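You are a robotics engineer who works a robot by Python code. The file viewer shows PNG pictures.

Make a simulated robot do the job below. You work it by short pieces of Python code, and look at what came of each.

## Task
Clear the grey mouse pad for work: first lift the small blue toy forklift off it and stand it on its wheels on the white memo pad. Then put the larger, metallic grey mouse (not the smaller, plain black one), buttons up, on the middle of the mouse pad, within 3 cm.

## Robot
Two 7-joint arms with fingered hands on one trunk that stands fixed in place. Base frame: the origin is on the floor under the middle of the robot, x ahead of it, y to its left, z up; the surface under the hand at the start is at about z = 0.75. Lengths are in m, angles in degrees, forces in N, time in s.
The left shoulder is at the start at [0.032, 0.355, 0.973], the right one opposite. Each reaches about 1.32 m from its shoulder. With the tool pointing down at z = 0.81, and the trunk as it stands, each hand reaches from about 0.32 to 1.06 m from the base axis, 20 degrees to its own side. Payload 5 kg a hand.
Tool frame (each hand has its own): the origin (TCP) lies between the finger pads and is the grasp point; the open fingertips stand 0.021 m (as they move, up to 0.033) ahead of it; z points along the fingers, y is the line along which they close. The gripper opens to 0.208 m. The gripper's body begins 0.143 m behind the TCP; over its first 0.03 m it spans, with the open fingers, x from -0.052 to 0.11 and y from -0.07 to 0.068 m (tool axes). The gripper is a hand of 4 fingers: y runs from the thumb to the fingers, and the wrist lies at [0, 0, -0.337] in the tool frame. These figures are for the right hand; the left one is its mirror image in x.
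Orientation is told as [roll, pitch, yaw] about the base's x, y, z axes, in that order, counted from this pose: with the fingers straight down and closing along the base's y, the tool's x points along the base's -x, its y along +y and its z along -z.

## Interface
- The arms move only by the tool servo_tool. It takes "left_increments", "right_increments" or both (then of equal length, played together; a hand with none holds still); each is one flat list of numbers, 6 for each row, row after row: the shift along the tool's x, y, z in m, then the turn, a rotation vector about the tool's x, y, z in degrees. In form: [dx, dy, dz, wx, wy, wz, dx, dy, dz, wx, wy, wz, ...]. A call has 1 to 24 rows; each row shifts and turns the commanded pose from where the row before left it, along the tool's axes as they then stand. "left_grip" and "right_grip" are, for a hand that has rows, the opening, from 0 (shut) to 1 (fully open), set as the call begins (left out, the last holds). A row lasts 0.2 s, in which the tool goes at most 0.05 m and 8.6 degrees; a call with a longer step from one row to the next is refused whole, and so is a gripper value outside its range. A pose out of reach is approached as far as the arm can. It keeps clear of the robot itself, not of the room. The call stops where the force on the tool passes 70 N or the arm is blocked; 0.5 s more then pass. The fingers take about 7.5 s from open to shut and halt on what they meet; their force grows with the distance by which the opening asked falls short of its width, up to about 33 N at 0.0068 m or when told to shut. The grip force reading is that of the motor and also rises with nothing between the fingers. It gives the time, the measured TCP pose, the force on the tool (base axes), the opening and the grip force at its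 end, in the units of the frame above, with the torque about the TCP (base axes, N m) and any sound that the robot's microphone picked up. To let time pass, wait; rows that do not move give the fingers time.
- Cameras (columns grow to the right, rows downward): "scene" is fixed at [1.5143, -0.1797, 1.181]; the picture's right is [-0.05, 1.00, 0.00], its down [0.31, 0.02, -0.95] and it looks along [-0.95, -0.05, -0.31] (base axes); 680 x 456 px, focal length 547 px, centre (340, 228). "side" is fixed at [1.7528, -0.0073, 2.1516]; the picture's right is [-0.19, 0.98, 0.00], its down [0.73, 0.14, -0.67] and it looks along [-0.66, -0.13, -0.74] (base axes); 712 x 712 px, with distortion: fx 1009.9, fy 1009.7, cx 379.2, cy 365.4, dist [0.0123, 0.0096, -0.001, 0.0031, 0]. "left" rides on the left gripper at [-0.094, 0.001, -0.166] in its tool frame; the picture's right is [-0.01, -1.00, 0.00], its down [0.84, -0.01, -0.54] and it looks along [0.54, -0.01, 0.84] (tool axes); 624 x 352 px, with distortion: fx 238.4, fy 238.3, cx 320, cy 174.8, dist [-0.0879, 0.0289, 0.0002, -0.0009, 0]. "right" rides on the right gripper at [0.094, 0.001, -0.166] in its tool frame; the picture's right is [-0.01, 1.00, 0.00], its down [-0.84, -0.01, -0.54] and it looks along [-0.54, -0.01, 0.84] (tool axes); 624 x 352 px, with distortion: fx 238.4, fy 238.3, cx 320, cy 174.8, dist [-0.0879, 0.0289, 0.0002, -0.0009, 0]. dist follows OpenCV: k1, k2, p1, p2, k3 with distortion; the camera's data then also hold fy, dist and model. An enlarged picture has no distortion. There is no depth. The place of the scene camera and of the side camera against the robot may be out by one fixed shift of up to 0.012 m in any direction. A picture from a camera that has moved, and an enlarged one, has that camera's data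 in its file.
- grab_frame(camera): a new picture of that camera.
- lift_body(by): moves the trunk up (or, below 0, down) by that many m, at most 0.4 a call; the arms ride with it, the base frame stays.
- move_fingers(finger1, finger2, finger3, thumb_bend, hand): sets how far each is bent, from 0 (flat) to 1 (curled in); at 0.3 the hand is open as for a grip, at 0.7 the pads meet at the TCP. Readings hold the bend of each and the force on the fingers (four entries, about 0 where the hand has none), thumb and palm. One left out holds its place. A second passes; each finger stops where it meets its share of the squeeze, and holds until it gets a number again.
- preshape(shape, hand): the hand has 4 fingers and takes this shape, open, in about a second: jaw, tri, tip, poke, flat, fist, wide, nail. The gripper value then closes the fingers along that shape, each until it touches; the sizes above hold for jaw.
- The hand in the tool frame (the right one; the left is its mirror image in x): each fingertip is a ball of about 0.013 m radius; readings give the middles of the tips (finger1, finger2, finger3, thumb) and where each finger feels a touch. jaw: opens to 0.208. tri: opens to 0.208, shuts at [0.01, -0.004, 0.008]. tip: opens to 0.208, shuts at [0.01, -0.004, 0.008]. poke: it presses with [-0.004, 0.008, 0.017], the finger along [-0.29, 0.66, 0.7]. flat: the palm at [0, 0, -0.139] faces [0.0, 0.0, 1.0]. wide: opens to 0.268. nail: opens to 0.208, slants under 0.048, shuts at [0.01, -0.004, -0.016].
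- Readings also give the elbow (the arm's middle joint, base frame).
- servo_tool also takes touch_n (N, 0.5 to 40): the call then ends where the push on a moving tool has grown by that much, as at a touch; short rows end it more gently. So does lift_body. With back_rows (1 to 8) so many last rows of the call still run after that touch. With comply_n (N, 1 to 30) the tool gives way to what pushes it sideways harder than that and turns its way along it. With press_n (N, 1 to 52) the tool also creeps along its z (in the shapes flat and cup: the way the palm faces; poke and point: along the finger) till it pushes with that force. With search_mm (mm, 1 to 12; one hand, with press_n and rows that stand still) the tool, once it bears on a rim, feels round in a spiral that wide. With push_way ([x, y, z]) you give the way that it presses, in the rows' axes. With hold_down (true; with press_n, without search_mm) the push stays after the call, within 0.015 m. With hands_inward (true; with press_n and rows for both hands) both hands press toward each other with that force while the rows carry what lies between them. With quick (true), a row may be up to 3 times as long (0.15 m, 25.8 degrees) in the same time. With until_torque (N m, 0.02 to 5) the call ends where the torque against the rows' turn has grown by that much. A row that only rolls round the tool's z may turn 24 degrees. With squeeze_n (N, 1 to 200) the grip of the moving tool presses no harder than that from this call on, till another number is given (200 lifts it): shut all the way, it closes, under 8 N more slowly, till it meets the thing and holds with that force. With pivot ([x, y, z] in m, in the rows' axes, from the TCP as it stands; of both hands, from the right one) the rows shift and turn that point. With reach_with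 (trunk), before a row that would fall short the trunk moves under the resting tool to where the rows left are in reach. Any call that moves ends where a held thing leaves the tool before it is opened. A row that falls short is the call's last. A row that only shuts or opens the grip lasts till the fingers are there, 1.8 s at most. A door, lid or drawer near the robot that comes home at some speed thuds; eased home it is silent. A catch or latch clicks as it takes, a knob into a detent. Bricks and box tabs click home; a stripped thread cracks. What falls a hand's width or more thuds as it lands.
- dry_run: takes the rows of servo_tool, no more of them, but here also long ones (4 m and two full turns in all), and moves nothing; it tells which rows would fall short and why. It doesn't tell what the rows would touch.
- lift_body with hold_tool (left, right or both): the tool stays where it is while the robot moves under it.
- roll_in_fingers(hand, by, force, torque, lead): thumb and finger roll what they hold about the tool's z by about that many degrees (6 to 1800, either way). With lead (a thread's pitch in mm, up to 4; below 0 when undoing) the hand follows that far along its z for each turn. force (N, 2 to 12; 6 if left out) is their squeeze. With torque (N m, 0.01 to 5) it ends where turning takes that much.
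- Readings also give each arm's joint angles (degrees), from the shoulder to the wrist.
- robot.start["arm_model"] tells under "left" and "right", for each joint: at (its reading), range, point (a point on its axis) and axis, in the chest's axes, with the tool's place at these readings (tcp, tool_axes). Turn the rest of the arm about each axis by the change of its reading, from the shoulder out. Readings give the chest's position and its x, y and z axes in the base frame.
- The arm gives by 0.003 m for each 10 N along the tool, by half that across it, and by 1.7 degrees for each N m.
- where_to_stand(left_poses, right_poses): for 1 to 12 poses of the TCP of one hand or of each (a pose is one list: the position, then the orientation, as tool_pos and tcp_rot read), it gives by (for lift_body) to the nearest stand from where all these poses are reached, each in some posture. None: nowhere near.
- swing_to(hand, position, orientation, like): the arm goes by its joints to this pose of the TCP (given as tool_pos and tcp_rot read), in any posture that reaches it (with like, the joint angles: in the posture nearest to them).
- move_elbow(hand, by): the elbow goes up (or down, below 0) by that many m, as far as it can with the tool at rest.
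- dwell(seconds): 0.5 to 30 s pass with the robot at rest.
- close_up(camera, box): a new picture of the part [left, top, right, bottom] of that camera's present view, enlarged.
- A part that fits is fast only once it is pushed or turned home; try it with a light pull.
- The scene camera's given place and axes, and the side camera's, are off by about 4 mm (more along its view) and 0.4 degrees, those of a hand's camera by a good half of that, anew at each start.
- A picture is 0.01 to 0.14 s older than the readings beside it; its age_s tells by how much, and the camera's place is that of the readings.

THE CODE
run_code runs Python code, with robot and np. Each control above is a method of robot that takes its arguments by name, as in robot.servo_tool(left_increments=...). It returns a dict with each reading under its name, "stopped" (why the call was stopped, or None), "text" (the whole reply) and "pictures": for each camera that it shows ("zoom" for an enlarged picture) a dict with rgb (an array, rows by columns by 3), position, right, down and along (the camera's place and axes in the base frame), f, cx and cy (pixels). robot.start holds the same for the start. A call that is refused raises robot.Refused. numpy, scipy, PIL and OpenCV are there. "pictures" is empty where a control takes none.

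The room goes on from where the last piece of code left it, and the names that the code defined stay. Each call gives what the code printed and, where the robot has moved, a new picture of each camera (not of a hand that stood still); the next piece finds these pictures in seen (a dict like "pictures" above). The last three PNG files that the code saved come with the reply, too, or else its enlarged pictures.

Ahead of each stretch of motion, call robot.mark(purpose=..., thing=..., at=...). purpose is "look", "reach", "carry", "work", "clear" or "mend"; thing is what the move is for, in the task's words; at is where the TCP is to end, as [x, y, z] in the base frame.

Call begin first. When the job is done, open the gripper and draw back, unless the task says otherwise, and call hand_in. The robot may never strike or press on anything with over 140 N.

Request:
begin()

```text
The code runs in /workdir/runs/start0.
time: 0.0
left_tool_pos: [0.6556, 0.1631, 1.031]
left_tcp_rot: [0.1, -0.1, -7.2]
left_force: [0.3, -0.5, -0.7]
left_wrist_torque: [0.02, 0.02, -0.01]
left_opening: 0.2079
left_finger_force: 0.0
left_shape: jaw
left_bend: [0.3, 0.3, 0.3, 0.3]
left_finger forces: [0.1, 0.0, 0.1, 0.0, 0.0, 0.0]
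left_fingertips: [[-0.029, 0.1168, 0.0085], [0.0291, 0.1171, 0.0088], [0.0299, -0.1168, 0.0076], [-0.0282, -0.1168, 0.0081]]
left_joint angles: [114.3, 25.5, -74.0, 87.0, -70.0, 115.2, -28.3]
left_elbow: [0.4717, 0.5427, 1.1574]
right_tool_pos: [0.6632, -0.4074, 1.0568]
right_tcp_rot: [0.0, -0.1, -7.2]
right_force: [0.2, -0.1, 0.5]
right_wrist_torque: [0.0, 0.0, 0.0]
right_opening: 0.2079
right_finger_force: 0.1
right_shape: jaw
right_bend: [0.3, 0.3, 0.3, 0.3]
right_finger forces: [0.0, 0.0, 0.0, 0.1, 0.1, 0.1]
right_fingertips: [[0.0287, 0.1156, 0.0091], [-0.0284, 0.1159, 0.0092], [-0.029, -0.1163, 0.0091], [0.0291, -0.1171, 0.0086]]
right_joint angles: [-22.1, 146.7, 38.1, 87.4, -40.6, 90.7, 126.4]
right_elbow: [0.2385, -0.6167, 1.363]
trunk travel left (down, up): [-0.352, 0.269]
chest position: [0.0109, 0.0009, 0.9741]
chest axes: [[0.9989, 0.0, -0.0472], [0.0, 1.0, 0.0], [0.0472, 0.0, 0.9989]]
at 0 s; pictures: scene, right, left, side
```

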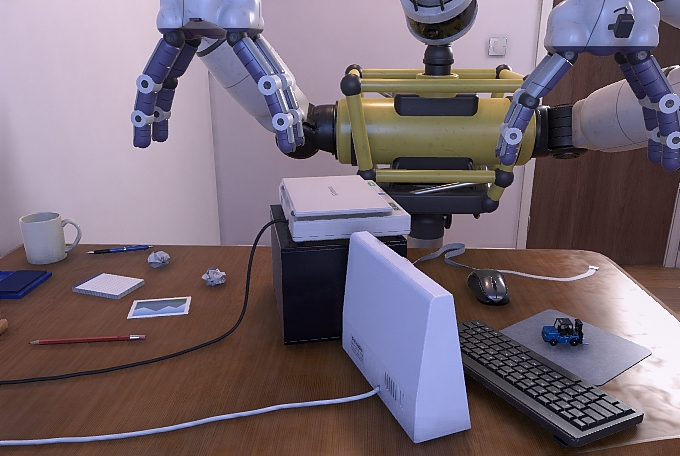

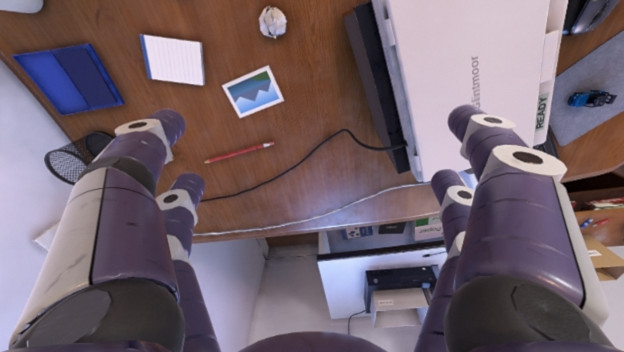

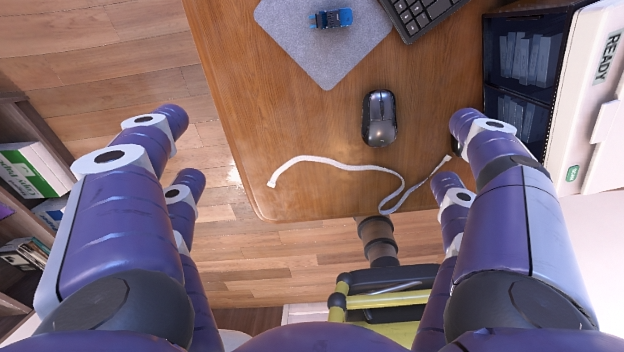

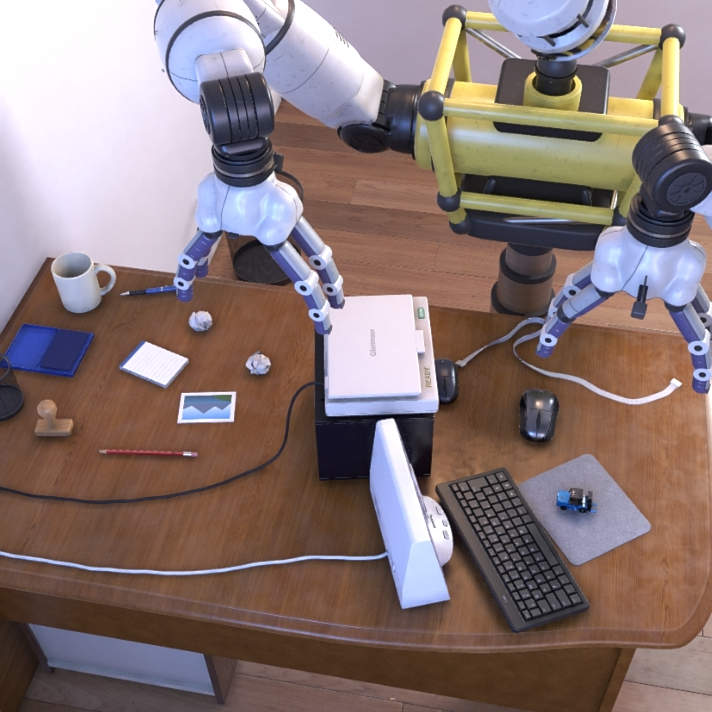

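```python
from PIL import Image
import cv2
print(robot.start.keys())
for k,p in robot.start['pictures'].items():
    print(k,{a:b for a,b in p.items() if a!='rgb'})
print(robot.start['arm_model'])
Z={}
def cu(cam,box,name):
    r=robot.close_up(camera=cam,box=box)
    p=r['pictures']['zoom']; Z[name]=p
    Image.fromarray(p['rgb']).save(name+'.png')
    print(name,p['rgb'].shape,{a:b for a,b in p.items() if a!='rgb'})
    return p
cu('scene',[520,295,610,365],'sc_fork')
cu('side',[535,460,615,540],'si_fork')
cu('left',[290,0,380,60],'l_fork')
```

```text
dict_keys(['stopped', 'text', 'time', 'left_tool_pos', 'left_tcp_rot', 'left_force', 'left_wrist_torque', 'left_opening', 'left_finger_force', 'left_shape', 'left_bend', 'left_finger forces', 'left_fingertips', 'left_joint angles', 'left_elbow', 'right_tool_pos', 'right_tcp_rot', 'right_force', 'right_wrist_torque', 'right_opening', 'right_finger_force', 'right_shape', 'right_bend', 'right_finger forces', 'right_fingertips', 'right_joint angles', 'right_elbow', 'trunk travel left (down, up)', 'chest position', 'chest axes', 'pictures', 'arm_model'])
scene {'position': array([ 1.5143, -0.1797,  1.181 ]), 'right': array([-0.0494,  0.9988,  0.    ]), 'down': array([ 0.3052,  0.0151, -0.9522]), 'along': array([-0.951 , -0.0471, -0.3056]), 'f': 546.8, 'cx': 340.0, 'cy': 228.0, 'age_s': 0.029}
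right {'position': array([ 0.5699, -0.3933,  1.2214]), 'right': array([ 0.1379,  0.9904, -0.0011]), 'down': array([ 0.8347, -0.1157,  0.5385]), 'along': array([ 0.5332, -0.0752, -0.8427]), 'f': 238.4, 'cx': 320.0, 'cy': 174.8, 'fy': 238.3, 'dist': array([-0.0879,  0.0289,  0.0002, -0.0009,  0.    ]), 'model': 'radial', 'age_s': 0.053}
left {'position': array([0.7486, 0.1535, 1.1979]), 'right': array([-0.1089, -0.9941, -0.001 ]), 'down': array([-0.8375,  0.0911,  0.5389]), 'along': array([-0.5356,  0.0596, -0.8424]), 'f': 238.4, 'cx': 320.0, 'cy': 174.8, 'fy': 238.3, 'dist': array([-0.0879,  0.0289,  0.0002, -0.0009,  0.    ]), 'model': 'radial', 'age_s': 0.049}
side {'position': array([ 1.7528, -0.0073,  2.1516]), 'right': array([-0.1879,  0.9822,  0.    ]), 'down': array([ 0.7273,  0.1392, -0.6721]), 'along': array([-0.6601, -0.1263, -0.7405]), 'f': 1009.9, 'cx': 379.2, 'cy': 365.4, 'fy': 1009.7, 'dist': array([ 0.0123,  0.0096, -0.001 ,  0.0031,  0.    ]), 'model': 'radial', 'age_s': 0.025}
{'left': {'at': [114.25, 25.48, -73.99, 86.96, -70.0, 115.16, -28.29], 'range': [[-66.0, 170.0], [-23.0, 147.0], [-147.0, 147.0], [2.0, 144.0], [-164.0, 164.0], [-115.0, 115.0], [-172.0, 172.0]], 'point': [[0.02, 0.2686, 0.0], [0.02, 0.3553, 0.0], [0.1459, 0.4211, 0.0567], [0.4493, 0.5423, 0.2046], [0.5255, 0.433, 0.2838], [0.6237, 0.1631, 0.4247], [0.6263, 0.1631, 0.3697]], 'axis': [[0.0, -1.0, 0.0], [-0.4107, 0.0, 0.9118], [-0.8231, -0.4302, -0.3708], [0.5029, -0.249, -0.8277], [-0.307, 0.8437, -0.4403], [0.9312, 0.3618, 0.0439], [-0.0472, 0.0002, 0.9989]], 'slides': [False, False, False, False, False, False, False], 'tcp': [0.6396, 0.163, 0.0879], 'tool_axes': [[-0.9913, 0.1232, -0.0468], [0.1231, 0.9924, 0.0056], [0.0472, -0.0002, -0.9989]]}, 'right': {'at': [-22.07, 146.68, 38.12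, 87.36, -40.63, 90.74, 126.44], 'range': [[-66.0, 170.0], [-23.0, 147.0], [-147.0, 147.0], [2.0, 144.0], [-164.0, 164.0], [-115.0, 115.0], [-172.0, 172.0]], 'point': [[0.02, -0.2686, 0.0], [0.02, -0.3553, 0.0], [0.068, -0.4393, 0.1184], [0.2119, -0.6161, 0.3953], [0.353, -0.5637, 0.4322], [0.6313, -0.4069, 0.4496], [0.634, -0.4069, 0.3947]], 'axis': [[0.0, -1.0, 0.0], [-0.9267, 0.0, 0.3758], [0.314, -0.5494, 0.7743], [-0.4097, 0.6573, 0.6325], [0.87, 0.49, 0.0544], [-0.4895, 0.8717, -0.0231], [0.0475, 0.0002, -0.9989]], 'slides': [False, False, False, False, False, False, False], 'tcp': [0.6474, -0.4069, 0.1128], 'tool_axes': [[-0.9912, 0.1235, -0.0471], [0.1233, 0.9923, 0.0061], [0.0475, 0.0002, -0.9989]]}}
sc_fork (456, 680, 3) {'position': array([ 1.5143, -0.1797,  1.181 ]), 'right': array([-0.0494,  0.9988,  0.    ]), 'down': array([ 0.3052,  0.0151, -0.9522]), 'along': array([-0.951 , -0.0471, -0.3056]), 'f': 3562.2, 'cx': -1125.7, 'cy': -436.5, 'age_s': 0.029}
si_fork (712, 712, 3) {'position': array([ 1.7528, -0.0073,  2.1516]), 'right': array([-0.1879,  0.9822,  0.    ]), 'down': array([ 0.7273,  0.1392, -0.6721]), 'along': array([-0.6601, -0.1263, -0.7405]), 'f': 8989.7, 'cx': -1382.3, 'cy': -840.9, 'age_s': 0.025}
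l_fork (350, 624, 3) {'position': array([0.7486, 0.1535, 1.1979]), 'right': array([-0.1089, -0.9941, -0.001 ]), 'down': array([-0.8375,  0.0911,  0.5389]), 'along': array([-0.5356,  0.0596, -0.8424]), 'f': 1261.5, 'cx': 227.7, 'cy': 970.2, 'age_s': 0.049}
at 0 s; pictures: sc_fork.png, si_fork.png, l_fork.png
```

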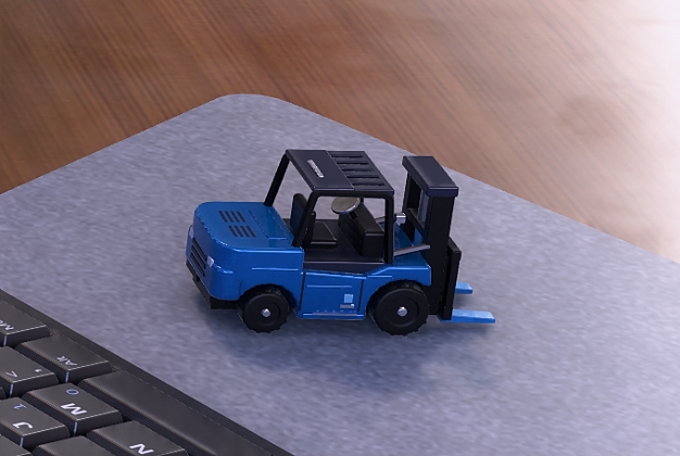

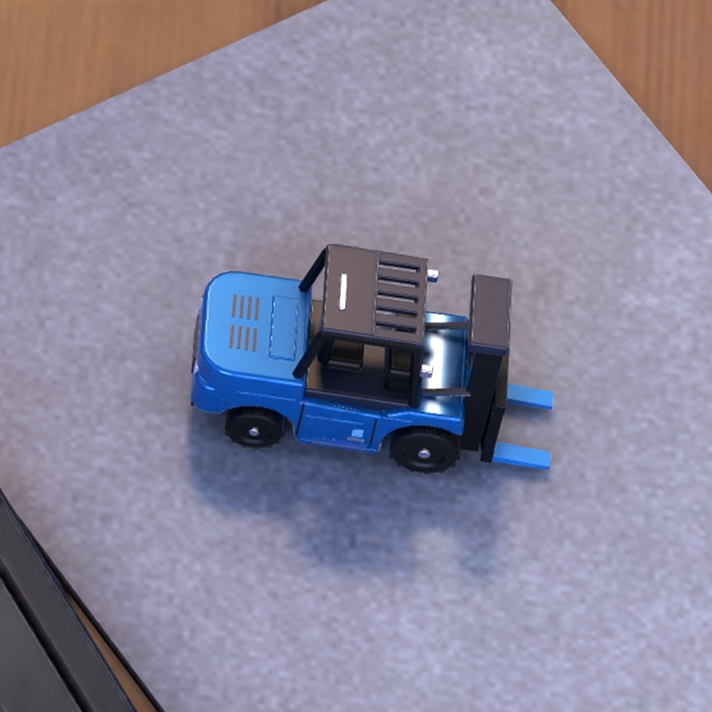

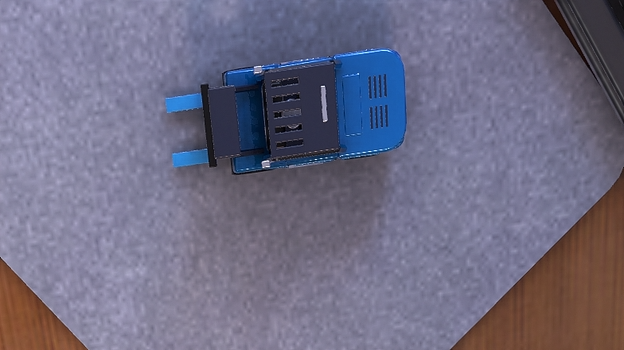

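```python
cu('scene',[445,255,535,315],'sc_mouse')
cu('side',[420,330,580,460],'si_mouse')
cu('left',[335,80,475,170],'l_mouse')
```

```text
sc_mouse (456, 680, 3) {'position': array([ 1.5143, -0.1797,  1.181 ]), 'right': array([-0.0494,  0.9988,  0.    ]), 'down': array([ 0.3052,  0.0151, -0.9522]), 'along': array([-0.951 , -0.0471, -0.3056]), 'f': 4131.5, 'cx': -793.3, 'cy': -202.7, 'age_s': 0.029}
si_mouse (712, 712, 3) {'position': array([ 1.7528, -0.0073,  2.1516]), 'right': array([-0.1879,  0.9822,  0.    ]), 'down': array([ 0.7273,  0.1392, -0.6721]), 'along': array([-0.6601, -0.1263, -0.7405]), 'f': 4504.6, 'cx': -181.8, 'cy': 223.8, 'age_s': 0.025}
l_mouse (350, 624, 3) {'position': array([0.7486, 0.1535, 1.1979]), 'right': array([-0.1089, -0.9941, -0.001 ]), 'down': array([-0.8375,  0.0911,  0.5389]), 'along': array([-0.5356,  0.0596, -0.8424]), 'f': 882.5, 'cx': -16.7, 'cy': 367.9, 'age_s': 0.049}
at 0 s; pictures: sc_mouse.png, si_mouse.png, l_mouse.png
```

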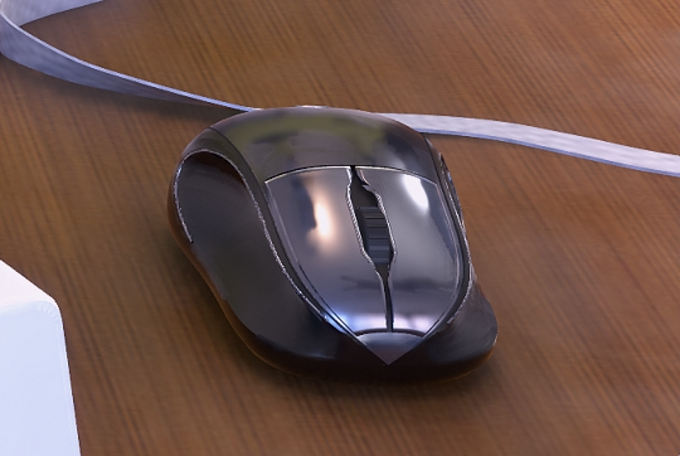

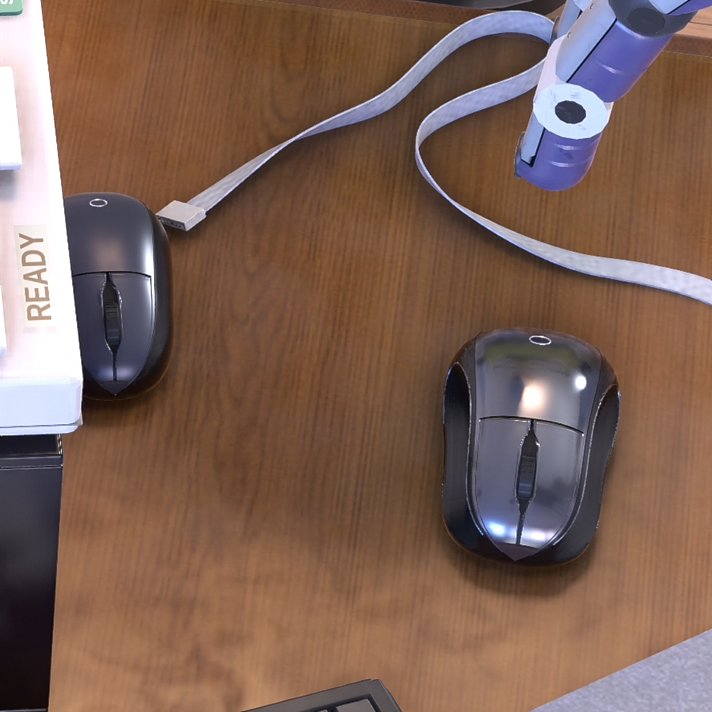

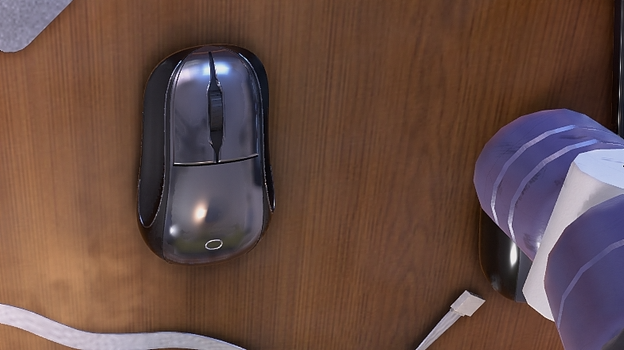

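```python
cu('scene',[60,255,160,315],'sc_memo')
cu('side',[105,315,205,415],'si_memo')
cu('right',[125,25,225,95],'r_memo')
```

```text
sc_memo (456, 680, 3) {'position': array([ 1.5143, -0.1797,  1.181 ]), 'right': array([-0.0494,  0.9988,  0.    ]), 'down': array([ 0.3052,  0.0151, -0.9522]), 'along': array([-0.951 , -0.0471, -0.3056]), 'f': 3718.4, 'cx': 1904.0, 'cy': -159.6, 'age_s': 0.029}
si_memo (712, 712, 3) {'position': array([ 1.7528, -0.0073,  2.1516]), 'right': array([-0.1879,  0.9822,  0.    ]), 'down': array([ 0.7273,  0.1392, -0.6721]), 'along': array([-0.6601, -0.1263, -0.7405]), 'f': 7174.8, 'cx': 1951.2, 'cy': 358.1, 'age_s': 0.025}
r_memo (350, 624, 3) {'position': array([ 0.5699, -0.3933,  1.2214]), 'right': array([ 0.1379,  0.9904, -0.0011]), 'down': array([ 0.8347, -0.1157,  0.5385]), 'along': array([ 0.5332, -0.0752, -0.8427]), 'f': 1066.3, 'cx': 993.6, 'cy': 715.1, 'age_s': 0.053}
at 0 s; pictures: sc_memo.png, si_memo.png, r_memo.png
```

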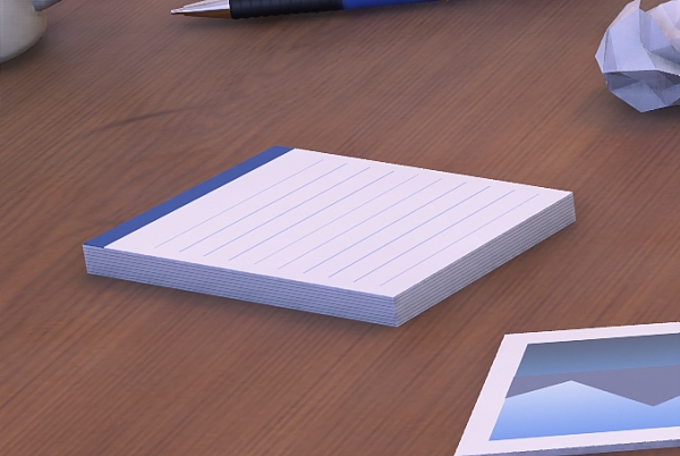

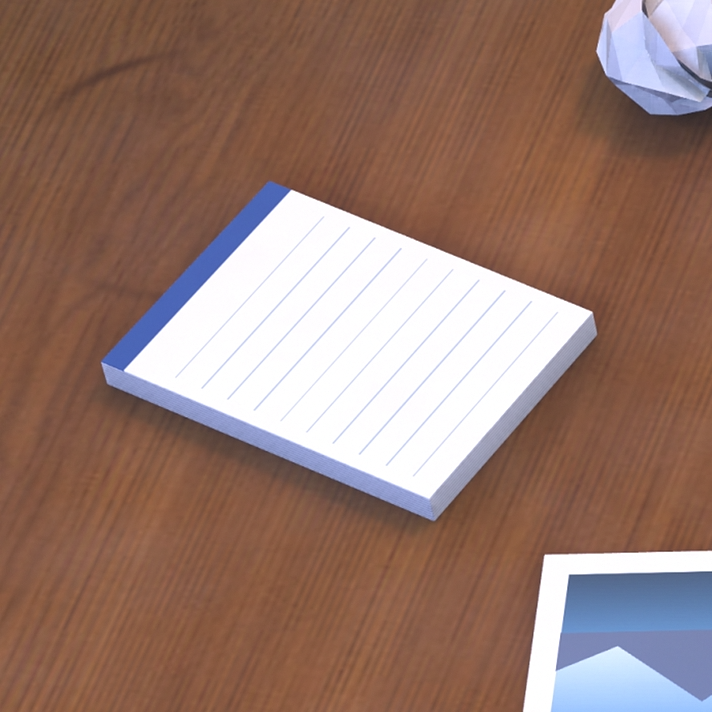

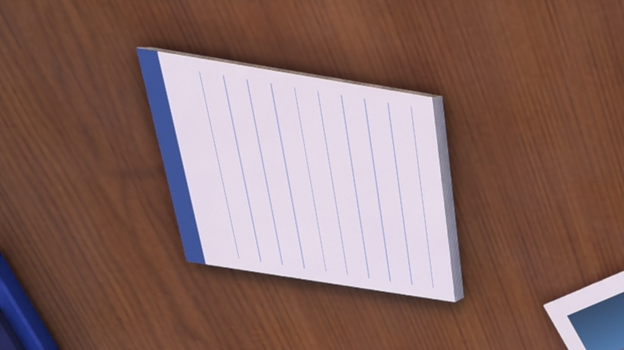

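```python
cu('scene',[480,285,670,405],'sc_pad')
cu('side',[500,430,670,600],'si_pad')
cu('left',[240,0,420,105],'l_pad')
```

```text
sc_pad (456, 680, 3) {'position': array([ 1.5143, -0.1797,  1.181 ]), 'right': array([-0.0494,  0.9988,  0.    ]), 'down': array([ 0.3052,  0.0151, -0.9522]), 'along': array([-0.951 , -0.0471, -0.3056]), 'f': 1957.0, 'cx': -501.1, 'cy': -190.7, 'age_s': 0.029}
si_pad (712, 712, 3) {'position': array([ 1.7528, -0.0073,  2.1516]), 'right': array([-0.1879,  0.9822,  0.    ]), 'down': array([ 0.7273,  0.1392, -0.6721]), 'along': array([-0.6601, -0.1263, -0.7405]), 'f': 4230.7, 'cx': -503.2, 'cy': -270.2, 'age_s': 0.025}
l_pad (350, 624, 3) {'position': array([0.7486, 0.1535, 1.1979]), 'right': array([-0.1089, -0.9941, -0.001 ]), 'down': array([-0.8375,  0.0911,  0.5389]), 'along': array([-0.5356,  0.0596, -0.8424]), 'f': 730.4, 'cx': 278.4, 'cy': 565.6, 'age_s': 0.049}
at 0 s; pictures: sc_pad.png, si_pad.png, l_pad.png
```

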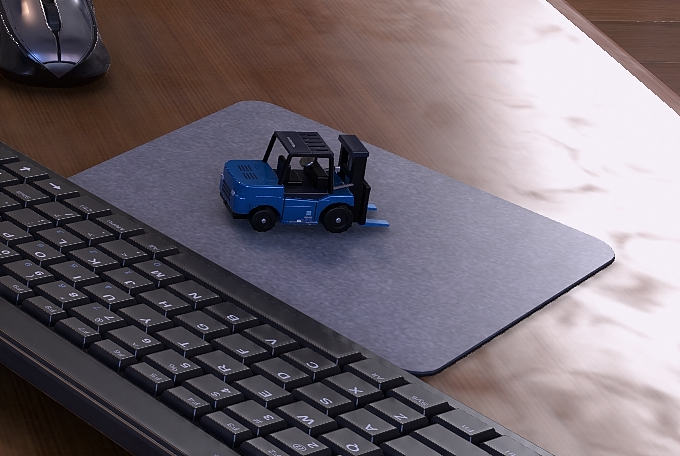

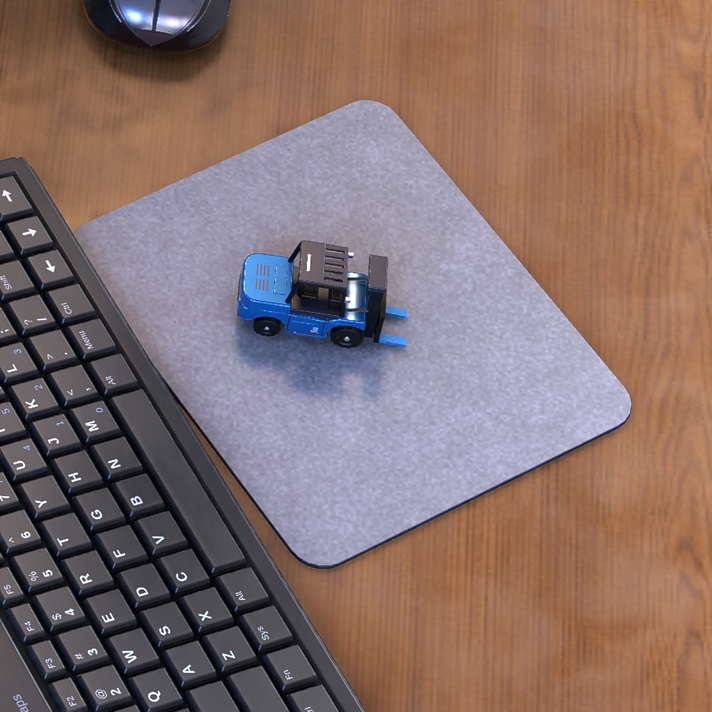

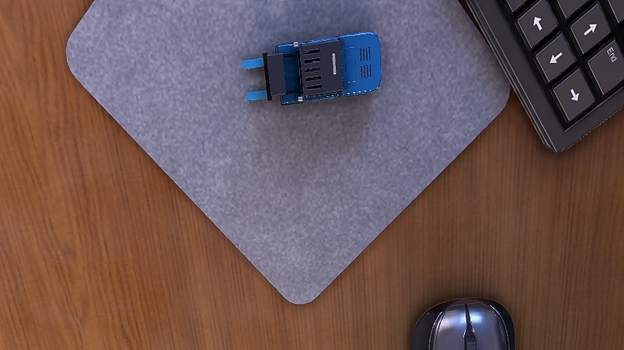

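```python
np.set_printoptions(precision=4,suppress=True,linewidth=150)
for k,p in robot.start['pictures'].items(): Z[k]=p
def ray(p,uv):
    if isinstance(p,str): p=Z[p]
    K=np.array([[p['f'],0,p['cx']],[0,p.get('fy',p['f']),p['cy']],[0,0,1]])
    d=p.get('dist',None)
    n=cv2.undistortPoints(np.array([[uv]],float),K,None if d is None else np.array(d))[0,0]
    v=n[0]*p['right']+n[1]*p['down']+p['along']
    return np.array(p['position']),v/np.linalg.norm(v)
def onz(p,uv,z):
    o,v=ray(p,uv); return o+v*(z-o[2])/v[2]
def tri(*obs):
    A=np.zeros((3,3));b=np.zeros(3);R=[]
    for p,uv in obs:
        o,v=ray(p,uv);M=np.eye(3)-np.outer(v,v);A+=M;b+=M@o;R.append((M,o))
    x=np.linalg.solve(A,b)
    return x,np.array([np.linalg.norm(M@(x-o)) for M,o in R])
def proj(p,X):
    if isinstance(p,str): p=Z[p]
    X=np.atleast_2d(X)-p['position']
    c=np.stack([X@p['right'],X@p['down'],X@p['along']],1)
    K=np.array([[p['f'],0,p['cx']],[0,p.get('fy',p['f']),p['cy']],[0,0,1]])
    d=p.get('dist',None)
    return cv2.projectPoints(c,np.zeros(3),np.zeros(3),K,None if d is None else np.array(d))[0][:,0]
print('memo')
for a,b,c in [((276,145),(270,180),(137,47)),((572,191),(592,311),(433,96)),((394,297),(430,499),(455,302)),((82,244),(102,362),(186,261))]:
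    print(tri(('sc_memo',a),('si_memo',b),('r_memo',c)),tri(('sc_memo',a),('si_memo',b))[0],onz('r_memo',c,0.76))
print('memo bottom',tri(('sc_memo',(397,327)),('si_memo',(435,521)),('r_memo',(464,297))))
print('fork roof')
for a,b,c in [((286,150),(328,244),(338,150)),((365,152),(427,259),(274,157)),((394,190),(423,342),(266,72)),((314,189),(322,331),(333,64))]:
    print(tri(('sc_fork',a),('si_fork',b),('l_fork',c)),tri(('sc_fork',a),('si_fork',b))[0])
print('fork tips')
for a,b,c in [((495,320),(550,466),(164,98)),((468,282),(552,392),(173,167))]:
    print(tri(('sc_fork',a),('si_fork',b),('l_fork',c)),tri(('sc_fork',a),('si_fork',b))[0])
print('wheels')
for a,b in [((266,313),(254,432)),((402,312),(424,453))]:
    print(tri(('sc_fork',a),('si_fork',b)))
print('vent',tri(('sc_fork',(237,224)),('si_fork',(244,322)),('l_fork',(378,101))))
print('mast')
for a,b,c in [((403,156),(472,275),(239,155)),((433,156),(512,279),(214,158)),((459,188),(509,347),(209,89)),((428,188),(469,344),(234,87))]:
    print(tri(('sc_fork',a),('si_fork',b),('l_fork',c)),tri(('sc_fork',a),('si_fork',b))[0])
print('mouse')
for a,b,c in [((353,167),(532,421),(217,162)),((265,181),(479,419),(258,155)),((438,183),(584,434),(174,164)),((390,331),(518,544),(211,52))]:
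    print(tri(('sc_mouse',a),('si_mouse',b),('l_mouse',c)),tri(('sc_mouse',a),('si_mouse',b))[0])
print('logo',tri(('si_mouse',(540,340)),('l_mouse',(213,244))))
```

```text
memo
(array([ 0.5325, -0.7021,  0.7628]), array([0.0027, 0.0042, 0.0021])) [ 0.5425 -0.6966  0.7691] [ 0.5305 -0.7057  0.76  ]
(array([ 0.5619, -0.6024,  0.7626]), array([0.003 , 0.0041, 0.0017])) [ 0.5717 -0.5977  0.7692] [ 0.5603 -0.6046  0.76  ]
(array([ 0.6323, -0.6233,  0.7621]), array([0.0023, 0.0042, 0.0022])) [ 0.6416 -0.6179  0.7686] [ 0.6314 -0.6263  0.76  ]
(array([ 0.6028, -0.7235,  0.7623]), array([0.0024, 0.0045, 0.0025])) [ 0.6129 -0.717   0.7689] [ 0.6015 -0.7276  0.76  ]
memo bottom (array([ 0.6322, -0.6234,  0.7532]), array([0.0025, 0.0042, 0.002 ]))
fork roof
(array([0.7466, 0.1196, 0.7934]), array([0.006 , 0.0012, 0.0048])) [0.7447 0.1177 0.7926]
(array([0.747 , 0.1374, 0.7938]), array([0.0057, 0.0014, 0.0043])) [0.7445 0.1359 0.7925]
(array([0.7657, 0.1377, 0.7938]), array([0.0059, 0.0014, 0.0045])) [0.763  0.1362 0.7922]
(array([0.7657, 0.1198, 0.7931]), array([0.006 , 0.0014, 0.0047])) [0.7643 0.1178 0.7926]
fork tips
(array([0.7644, 0.1659, 0.7602]), array([0.0062, 0.0015, 0.0048])) [0.7614 0.1644 0.7582]
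(array([0.7478, 0.1656, 0.7607]), array([0.0061, 0.0016, 0.0047])) [0.7457 0.1639 0.7593]
wheels
(array([0.767 , 0.1097, 0.7618]), array([0.0037, 0.0037]))
(array([0.766 , 0.1409, 0.7623]), array([0.0037, 0.0037]))
vent (array([0.7566, 0.1069, 0.7789]), array([0.0061, 0.0011, 0.0049]))
mast
(array([0.7484, 0.1461, 0.7935]), array([0.0061, 0.0013, 0.0049])) [0.7465 0.1441 0.7926]
(array([0.7484, 0.153 , 0.7939]), array([0.0062, 0.0014, 0.0048])) [0.7458 0.1513 0.7923]
(array([0.7638, 0.1531, 0.7938]), array([0.0058, 0.0015, 0.0043])) [0.7609 0.1517 0.7919]
(array([0.7636, 0.1462, 0.7932]), array([0.0059, 0.0015, 0.0045])) [0.7617 0.1444 0.7922]
mouse
(array([0.5917, 0.0543, 0.7934]), array([0.0065, 0.0009, 0.0056])) [0.5912 0.0518 0.7948]
(array([0.5912, 0.0339, 0.7891]), array([0.0065, 0.001 , 0.0056])) [0.5906 0.0315 0.7905]
(array([0.5918, 0.0746, 0.7902]), array([0.0063, 0.0013, 0.005 ])) [0.5904 0.0725 0.7906]
(array([0.6377, 0.0546, 0.7728]), array([0.0062, 0.0014, 0.0051])) [0.6354 0.0527 0.7726]
logo (array([0.548 , 0.057 , 0.7892]), array([0.0026, 0.0026]))
at 0 s; pictures: none, as the robot has not moved
```

```python
from scipy.spatial.transform import Rotation as Rot
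R0=np.diag([-1.,1,-1])
def rpy2R(r): return Rot.from_euler('xyz',r,degrees=True).as_matrix()@R0
def R2rpy(R): return Rot.from_matrix(R@R0.T).as_euler('xyz',degrees=True)
S=robot.start
tips={}
for h in ['left','right']:
    R=rpy2R(S[h+'_tcp_rot']); tips[h]=np.array(S[h+'_tool_pos'])+np.array(S[h+'_fingertips'])@R.T
    print(h,tips[h])
def over(name,pts,r=0.013):
    p=Z[name]; im=p['rgb'].copy()
    for X in pts:
        uv=proj(p,X)[0]; d=(X-p['position'])@p['along']
        cv2.circle(im,(int(uv[0]*16),int(uv[1]*16)),int(16*p['f']*r/d),(0,255,0),1,cv2.LINE_AA,4)
    Image.fromarray(im).save(name+'.png')
cu('scene',[480,70,680,190],'sc_lt'); over('sc_lt',tips['left'])
cu('scene',[115,60,315,180],'sc_rt'); over('sc_rt',tips['right'])
cu('side',[520,240,712,432],'si_lt'); over('si_lt',tips['left'])
```

```text
left [[0.699  0.2754 1.0228]
 [0.6414 0.2829 1.0224]
 [0.6113 0.051  1.0231]
 [0.669  0.0437 1.0227]]
right [[ 0.6492 -0.2891  1.0476]
 [ 0.7059 -0.296   1.0476]
 [ 0.6774 -0.5264  1.0478]
 [ 0.6197 -0.5199  1.0481]]
sc_lt (456, 680, 3) {'position': array([ 1.5143, -0.1797,  1.181 ]), 'right': array([-0.0494,  0.9988,  0.    ]), 'down': array([ 0.3052,  0.0151, -0.9522]), 'along': array([-0.951 , -0.0471, -0.3056]), 'f': 1859.2, 'cx': -476.0, 'cy': 561.2, 'age_s': 0.029}
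sc_rt (456, 680, 3) {'position': array([ 1.5143, -0.1797,  1.181 ]), 'right': array([-0.0494,  0.9988,  0.    ]), 'down': array([ 0.3052,  0.0151, -0.9522]), 'along': array([-0.951 , -0.0471, -0.3056]), 'f': 1859.2, 'cx': 765.0, 'cy': 595.2, 'age_s': 0.029}
si_lt (712, 712, 3) {'position': array([ 1.7528, -0.0073,  2.1516]), 'right': array([-0.1879,  0.9822,  0.    ]), 'down': array([ 0.7273,  0.1392, -0.6721]), 'along': array([-0.6601, -0.1263, -0.7405]), 'f': 3750.1, 'cx': -520.1, 'cy': 464.8, 'age_s': 0.025}
at 0 s; pictures: sc_lt.png, sc_rt.png, si_lt.png
```

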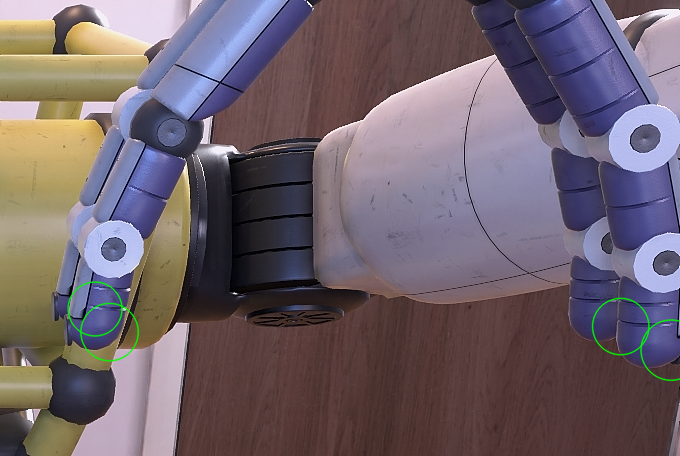

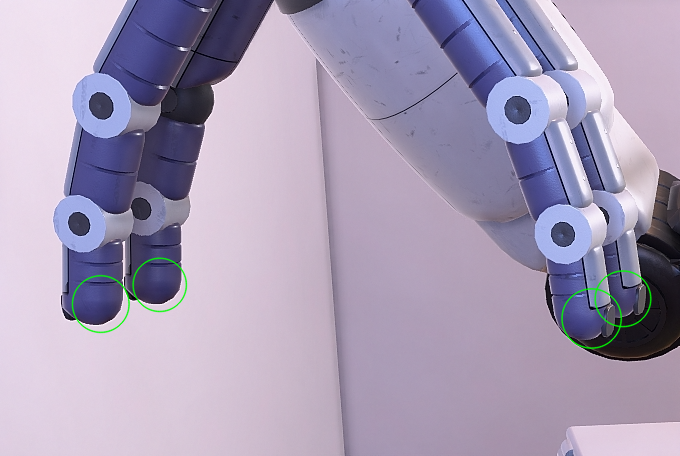

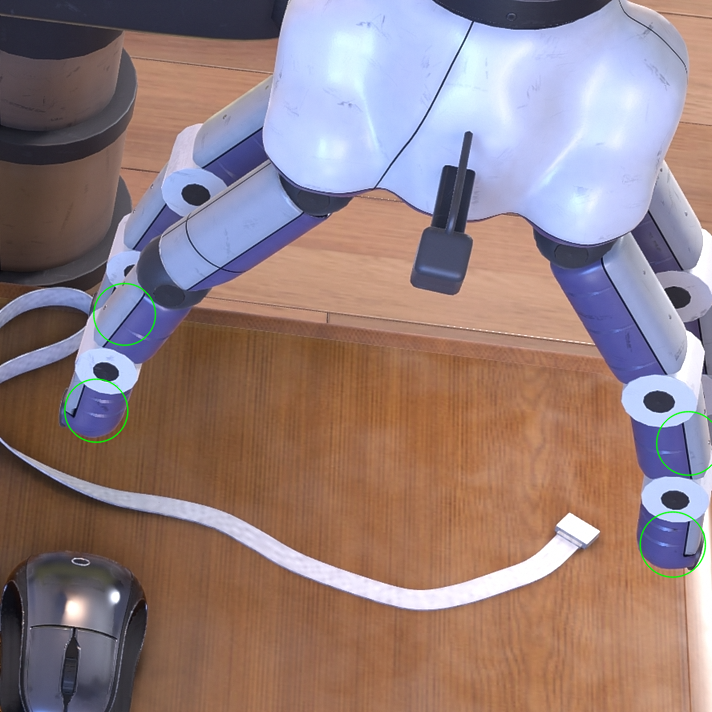

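```python
cu('side',[165,170,355,360],'si_rt'); over('si_rt',tips['right'])
over('left',tips['left']); over('right',tips['right'])
```

```text
si_rt (712, 712, 3) {'position': array([ 1.7528, -0.0073,  2.1516]), 'right': array([-0.1879,  0.9822,  0.    ]), 'down': array([ 0.7273,  0.1392, -0.6721]), 'along': array([-0.6601, -0.1263, -0.7405]), 'f': 3779.0, 'cx': 802.4, 'cy': 731.4, 'age_s': 0.025}
at 0 s; pictures: si_rt.png, left.png, right.png
```

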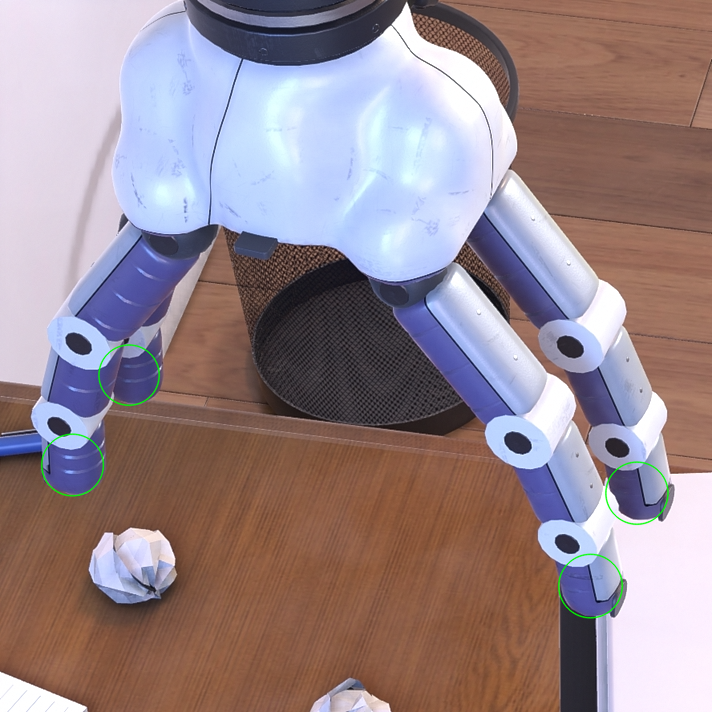

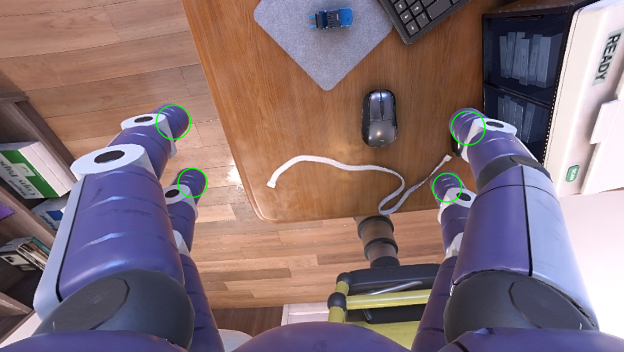

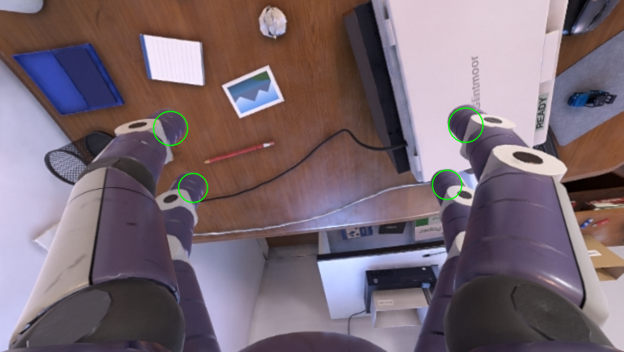

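```python
from scipy.optimize import least_squares
def camof(n):
    if n in('scene','side','left','right'): return n
    return {'sc':'scene','si':'side','l':'left','r':'right'}[n.split('_')[0]]
PT={}
for i,(a,b,c) in enumerate([((276,145),(270,180),(137,47)),((572,191),(592,311),(433,96)),((394,297),(430,499),(455,302)),((82,244),(102,362),(186,261))]):
    PT['memo%d'%i]=[('sc_memo',a),('si_memo',b),('r_memo',c)]
PT['memob']=[('sc_memo',(397,327)),('si_memo',(435,521)),('r_memo',(464,297))]
for n,(a,b,c) in dict(roof0=((286,150),(328,244),(338,150)),roof1=((365,152),(427,259),(274,157)),roof2=((394,190),(423,342),(266,72)),roof3=((314,189),(322,331),(333,64)),
   ft0=((495,320),(550,466),(164,98)),ft1=((468,282),(552,392),(173,167)),vent=((237,224),(244,322),(378,101)),mast0=((403,156),(472,275),(239,155)),mast2=((459,188),(509,347),(209,89))).items():
    PT[n]=[('sc_fork',a),('si_fork',b),('l_fork',c)]
PT['wh0']=[('sc_fork',(266,313)),('si_fork',(254,432))];PT['wh1']=[('sc_fork',(402,312)),('si_fork',(424,453))]
for i,(a,b,c) in enumerate([((353,167),(532,421),(217,162)),((265,181),(479,419),(258,155)),((438,183),(584,434),(174,164)),((390,331),(518,544),(211,52))]):
    PT['m%d'%i]=[('sc_mouse',a),('si_mouse',b),('l_mouse',c)]
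PT['logo']=[('si_mouse',(540,340)),('l_mouse',(213,244))]
KN=[('sc_lt',(98,320),tips['left'][3]),('sc_lt',(595,314),tips['left'][1]),('sc_lt',(644,340),tips['left'][0]),
('sc_rt',(96,298),tips['right'][2]),('sc_rt',(157,279),tips['right'][3]),('sc_rt',(581,312),tips['right'][1]),('sc_rt',(613,293),tips['right'][0]),
('si_lt',(95,406),tips['left'][3]),('si_lt',(671,538),tips['left'][0]),
('si_rt',(74,463),tips['right'][2]),('si_rt',(131,373),tips['right'][3]),('si_rt',(590,585),tips['right'][1]),('si_rt',(637,490),tips['right'][0])]
cams=['scene','side','left','right']
def corr(n,x):
    p=dict(Z[n]); i=cams.index(camof(n)); t=x[6*i:6*i+3]+(x[24:27] if i<2 else 0); Q=Rot.from_rotvec(x[6*i+3:6*i+6]).as_matrix()
    B=np.stack([p['right'],p['down'],p['along']],1)
    if i<2:
        p['position']=p['position']+t; B=Q@B
    else:
        p['position']=p['position']+B@t; B=B@Q
    p['right'],p['down'],p['along']=B.T
    return p
def ba():
    names=list(PT)
    x0=np.r_[np.zeros(27),np.concatenate([tri(*PT[n])[0] for n in names])]
    def res(x):
        r=[];C={}
        def e(n,uv,X,s):
            if n not in C: C[n]=corr(n,x)
            p=C[n]; d=(X-p['position'])@p['along']
            r.extend((proj(p,X)[0]-uv)*d/p['f']/s)
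        for j,nm in enumerate(names):
            for n,uv in PT[nm]: e(n,uv,x[27+3*j:30+3*j],0.0005)
        for n,uv,X in KN: e(n,uv,X,0.0015)
        for i in range(4):
            r.extend(x[6*i:6*i+3]/(0.004 if i<2 else 0.002)); r.extend(x[6*i+3:6*i+6]/np.radians(0.35 if i<2 else 0.25))
        r.extend(x[24:27]/0.006)
        return np.array(r)
    s=least_squares(res,x0,x_scale=0.001)
    return s,{n:s.x[27+3*j:30+3*j] for j,n in enumerate(names)}
s,P=ba(); X=s.x
print(s.cost); print(X[:24].reshape(4,6)*[1,1,1,57.3,57.3,57.3],X[24:27])
for n in P: print(n,P[n])
print(s.fun[-27-26:-27].reshape(-1,2)*1.5)
C=lambda n:corr(n,X)
cu('scene',[250,160,490,456],'sc_obs');cu('side',[290,280,600,640],'si_obs')
```

```text
13.538237939855527
[[ 0.0024 -0.0009 -0.0014 -0.0623 -0.1068 -0.3255]
 [ 0.0002  0.0014  0.0019 -0.1737  0.0217 -0.0903]
 [ 0.0009  0.0006 -0.0005 -0.1064  0.1509  0.1146]
 [ 0.001   0.0007  0.0017 -0.0963  0.3163 -0.045 ]] [0.0059 0.0011 0.0009]
memo0 [ 0.5346 -0.701   0.7611]
memo1 [ 0.5639 -0.6012  0.7607]
memo2 [ 0.6346 -0.6222  0.7603]
memo3 [ 0.605  -0.7225  0.7606]
memob [ 0.6345 -0.6224  0.7514]
roof0 [0.7471 0.1214 0.7879]
roof1 [0.7475 0.1394 0.7881]
roof2 [0.7665 0.1396 0.7882]
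roof3 [0.7664 0.1215 0.7876]
ft0 [0.7651 0.1681 0.7539]
ft1 [0.7482 0.1678 0.7543]
vent [0.7572 0.1085 0.7735]
mast0 [0.7489 0.1481 0.7877]
mast2 [0.7645 0.1551 0.788 ]
wh0 [0.7696 0.1132 0.757 ]
wh1 [0.7691 0.1445 0.7577]
m0 [0.5911 0.0559 0.7892]
m1 [0.5907 0.0354 0.7851]
m2 [0.5911 0.0763 0.7856]
m3 [0.6373 0.0561 0.7681]
logo [0.5463 0.0558 0.7863]
[[-2.132   1.1246]
 [ 1.3278  0.897 ]
 [ 1.2595 -0.5063]
 [-0.4122 -0.1622]
 [-1.7641 -0.145 ]
 [ 0.8694 -0.539 ]
 [ 0.432  -0.7459]
 [-0.3361 -0.3986]
 [-0.8889 -0.6589]
 [ 0.6394  0.6803]
 [ 0.2218  0.91  ]
 [ 0.5996 -0.685 ]
 [ 0.2057  0.3621]]
sc_obs (456, 680, 3) {'position': array([ 1.5143, -0.1797,  1.181 ]), 'right': array([-0.0494,  0.9988,  0.    ]), 'down': array([ 0.3052,  0.0151, -0.9522]), 'along': array([-0.951 , -0.0471, -0.3056]), 'f': 842.4, 'cx': 293.8, 'cy': 104.8, 'age_s': 0.029}
si_obs (712, 712, 3) {'position': array([ 1.7528, -0.0073,  2.1516]), 'right': array([-0.1879,  0.9822,  0.    ]), 'down': array([ 0.7273,  0.1392, -0.6721]), 'along': array([-0.6601, -0.1263, -0.7405]), 'f': 1996.6, 'cx': 226.7, 'cy': 168.8, 'age_s': 0.025}
at 0 s; pictures: sc_obs.png, si_obs.png
```

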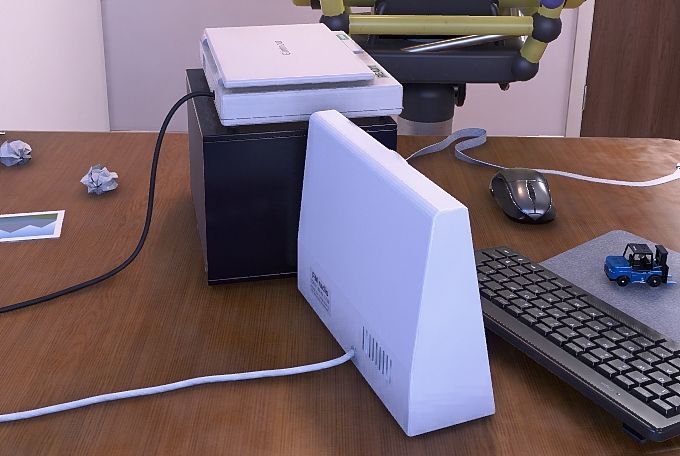

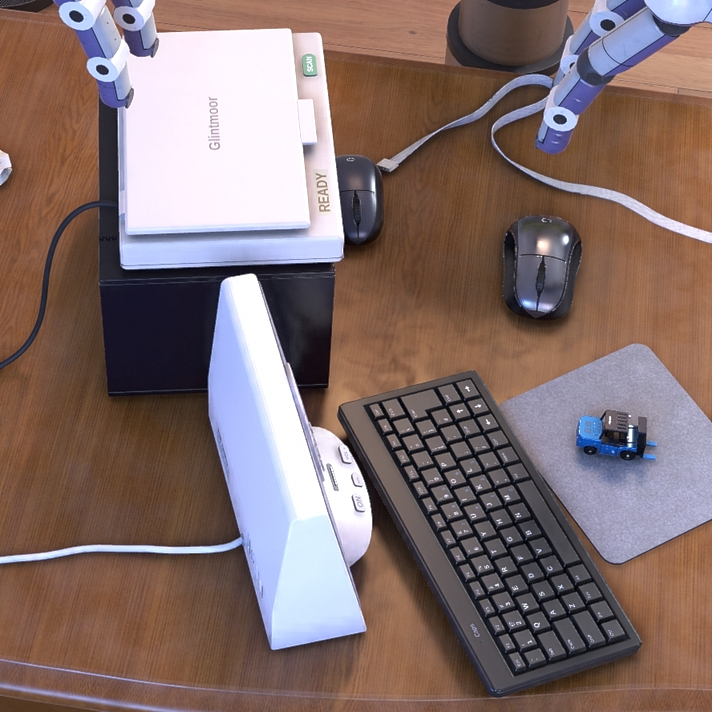

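```python
def T(*o): return tri(*[(C(n),uv) for n,uv in o])
for nm,a,b in [('lid',(224,82),(127,230)),('lid',(374,75),(309,224)),('lid',(324,24),(291,29)),('scanner',(402,88),(343,240)),('lamp',(312,114),(222,280)),('lamp',(337,110),(256,274)),('lamp',(437,213),(292,520)),('lamp',(467,207),(329,514)),('kb',(505,246),(474,372))]:
    print(nm,T(('sc_obs',a),('si_obs',b)))
# pad edges
def line(n,a,b,z): 
    A=onz(C(n),a,z)[:2];B=onz(C(n),b,z)[:2]; return np.cross(np.r_[A,1],np.r_[B,1])
def ix(l,m): v=np.cross(l,m); return v[:2]/v[2]
print('pad corner',T(('sc_pad',(250,100)),('si_pad',(372,99)),('l_pad',(301,304))))
z=0.752
L=[line('si_pad',(100,218),(350,103),z),line('si_pad',(396,113),(625,391),z),line('si_pad',(615,426),(340,563),z),line('si_pad',(296,553),(190,415),z)]
cs=np.array([ix(L[i],L[(i+1)%4]) for i in range(4)]);print(cs,cs.mean(0),np.linalg.norm(cs-np.roll(cs,1,0),axis=1))
print(ix(line('l_pad',(75,80),(282,296),z),line('l_pad',(320,295),(500,114),z)))
print('kb',[onz(C('si_obs'),u,0.765) for u in [(474,372),(640,640),(492,692),(338,405)]])
print('mouse outline',[onz(C('l_mouse'),u,0.762) for u in [(208,44),(210,264),(137,205),(274,195),(144,95),(268,85),(141,150),(270,145)]])
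print('fork outline',[onz(C('l_fork'),u,0.768) for u in [(224,70),(232,174),(375,49),(385,152),(407,100)]])
for yaw in [90,-90]:
    print(yaw,robot.where_to_stand(right_poses=[[0.757,0.125,0.78,0,0,yaw],[0.757,0.125,1.05,0,0,yaw],[0.585,-0.66,0.79,0,0,yaw]])['text'])
    print(yaw,robot.where_to_stand(left_poses=[[0.757,0.125,0.78,0,0,yaw],[0.585,-0.66,0.79,0,0,yaw]])['text'])
```

```text
lid (array([ 0.7696, -0.2771,  0.9585]), array([0.0011, 0.0011]))
lid (array([ 0.7362, -0.1364,  0.9575]), array([0.0002, 0.0002]))
lid (array([ 0.5222, -0.1868,  0.9602]), array([0.0003, 0.0003]))
scanner (array([ 0.7369, -0.1088,  0.9449]), array([0.0004, 0.0004]))
lamp (array([ 0.7861, -0.196 ,  0.9339]), array([0.0007, 0.0007]))
lamp (array([ 0.7753, -0.1719,  0.9343]), array([0.0004, 0.0004]))
lamp (array([ 0.9925, -0.1057,  0.9328]), array([0.0009, 0.0009]))
lamp (array([ 0.9816, -0.0821,  0.9321]), array([0.0007, 0.0007]))
kb (array([0.7101, 0.0087, 0.7634]), array([0.0003, 0.0003]))
pad corner (array([0.6436, 0.1488, 0.7521]), array([0.001 , 0.0002, 0.0009]))
[[0.6385 0.1509]
 [0.7784 0.2603]
 [0.8757 0.1385]
 [0.7383 0.0266]] [0.7577 0.1441] [0.1593 0.1775 0.1559 0.1772]
[0.6379 0.1507]
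kb [array([0.7115, 0.009 , 0.765 ]), array([0.9439, 0.162 , 0.765 ]), array([1.0089, 0.0538, 0.765 ]), array([ 0.7674, -0.1008,  0.765 ])]
mouse outline [array([0.6397, 0.0559, 0.762 ]), array([0.5228, 0.0516, 0.762 ]), array([0.5616, 0.0908, 0.762 ]), array([0.5593, 0.0195, 0.762 ]), array([0.6188, 0.0865, 0.762 ]), array([0.6171, 0.0263, 0.762 ]), array([0.5912, 0.0883, 0.762 ]), array([0.5866, 0.0233, 0.762 ])]
fork outline [array([0.7692, 0.1504, 0.768 ]), array([0.7446, 0.1508, 0.768 ]), array([0.7693, 0.1084, 0.768 ]), array([0.7451, 0.1067, 0.768 ]), array([0.7567, 0.1   , 0.768 ])]
90 by: None
90 by: None
-90 by: None
-90 by: None
at 0 s; pictures: scene, side
```

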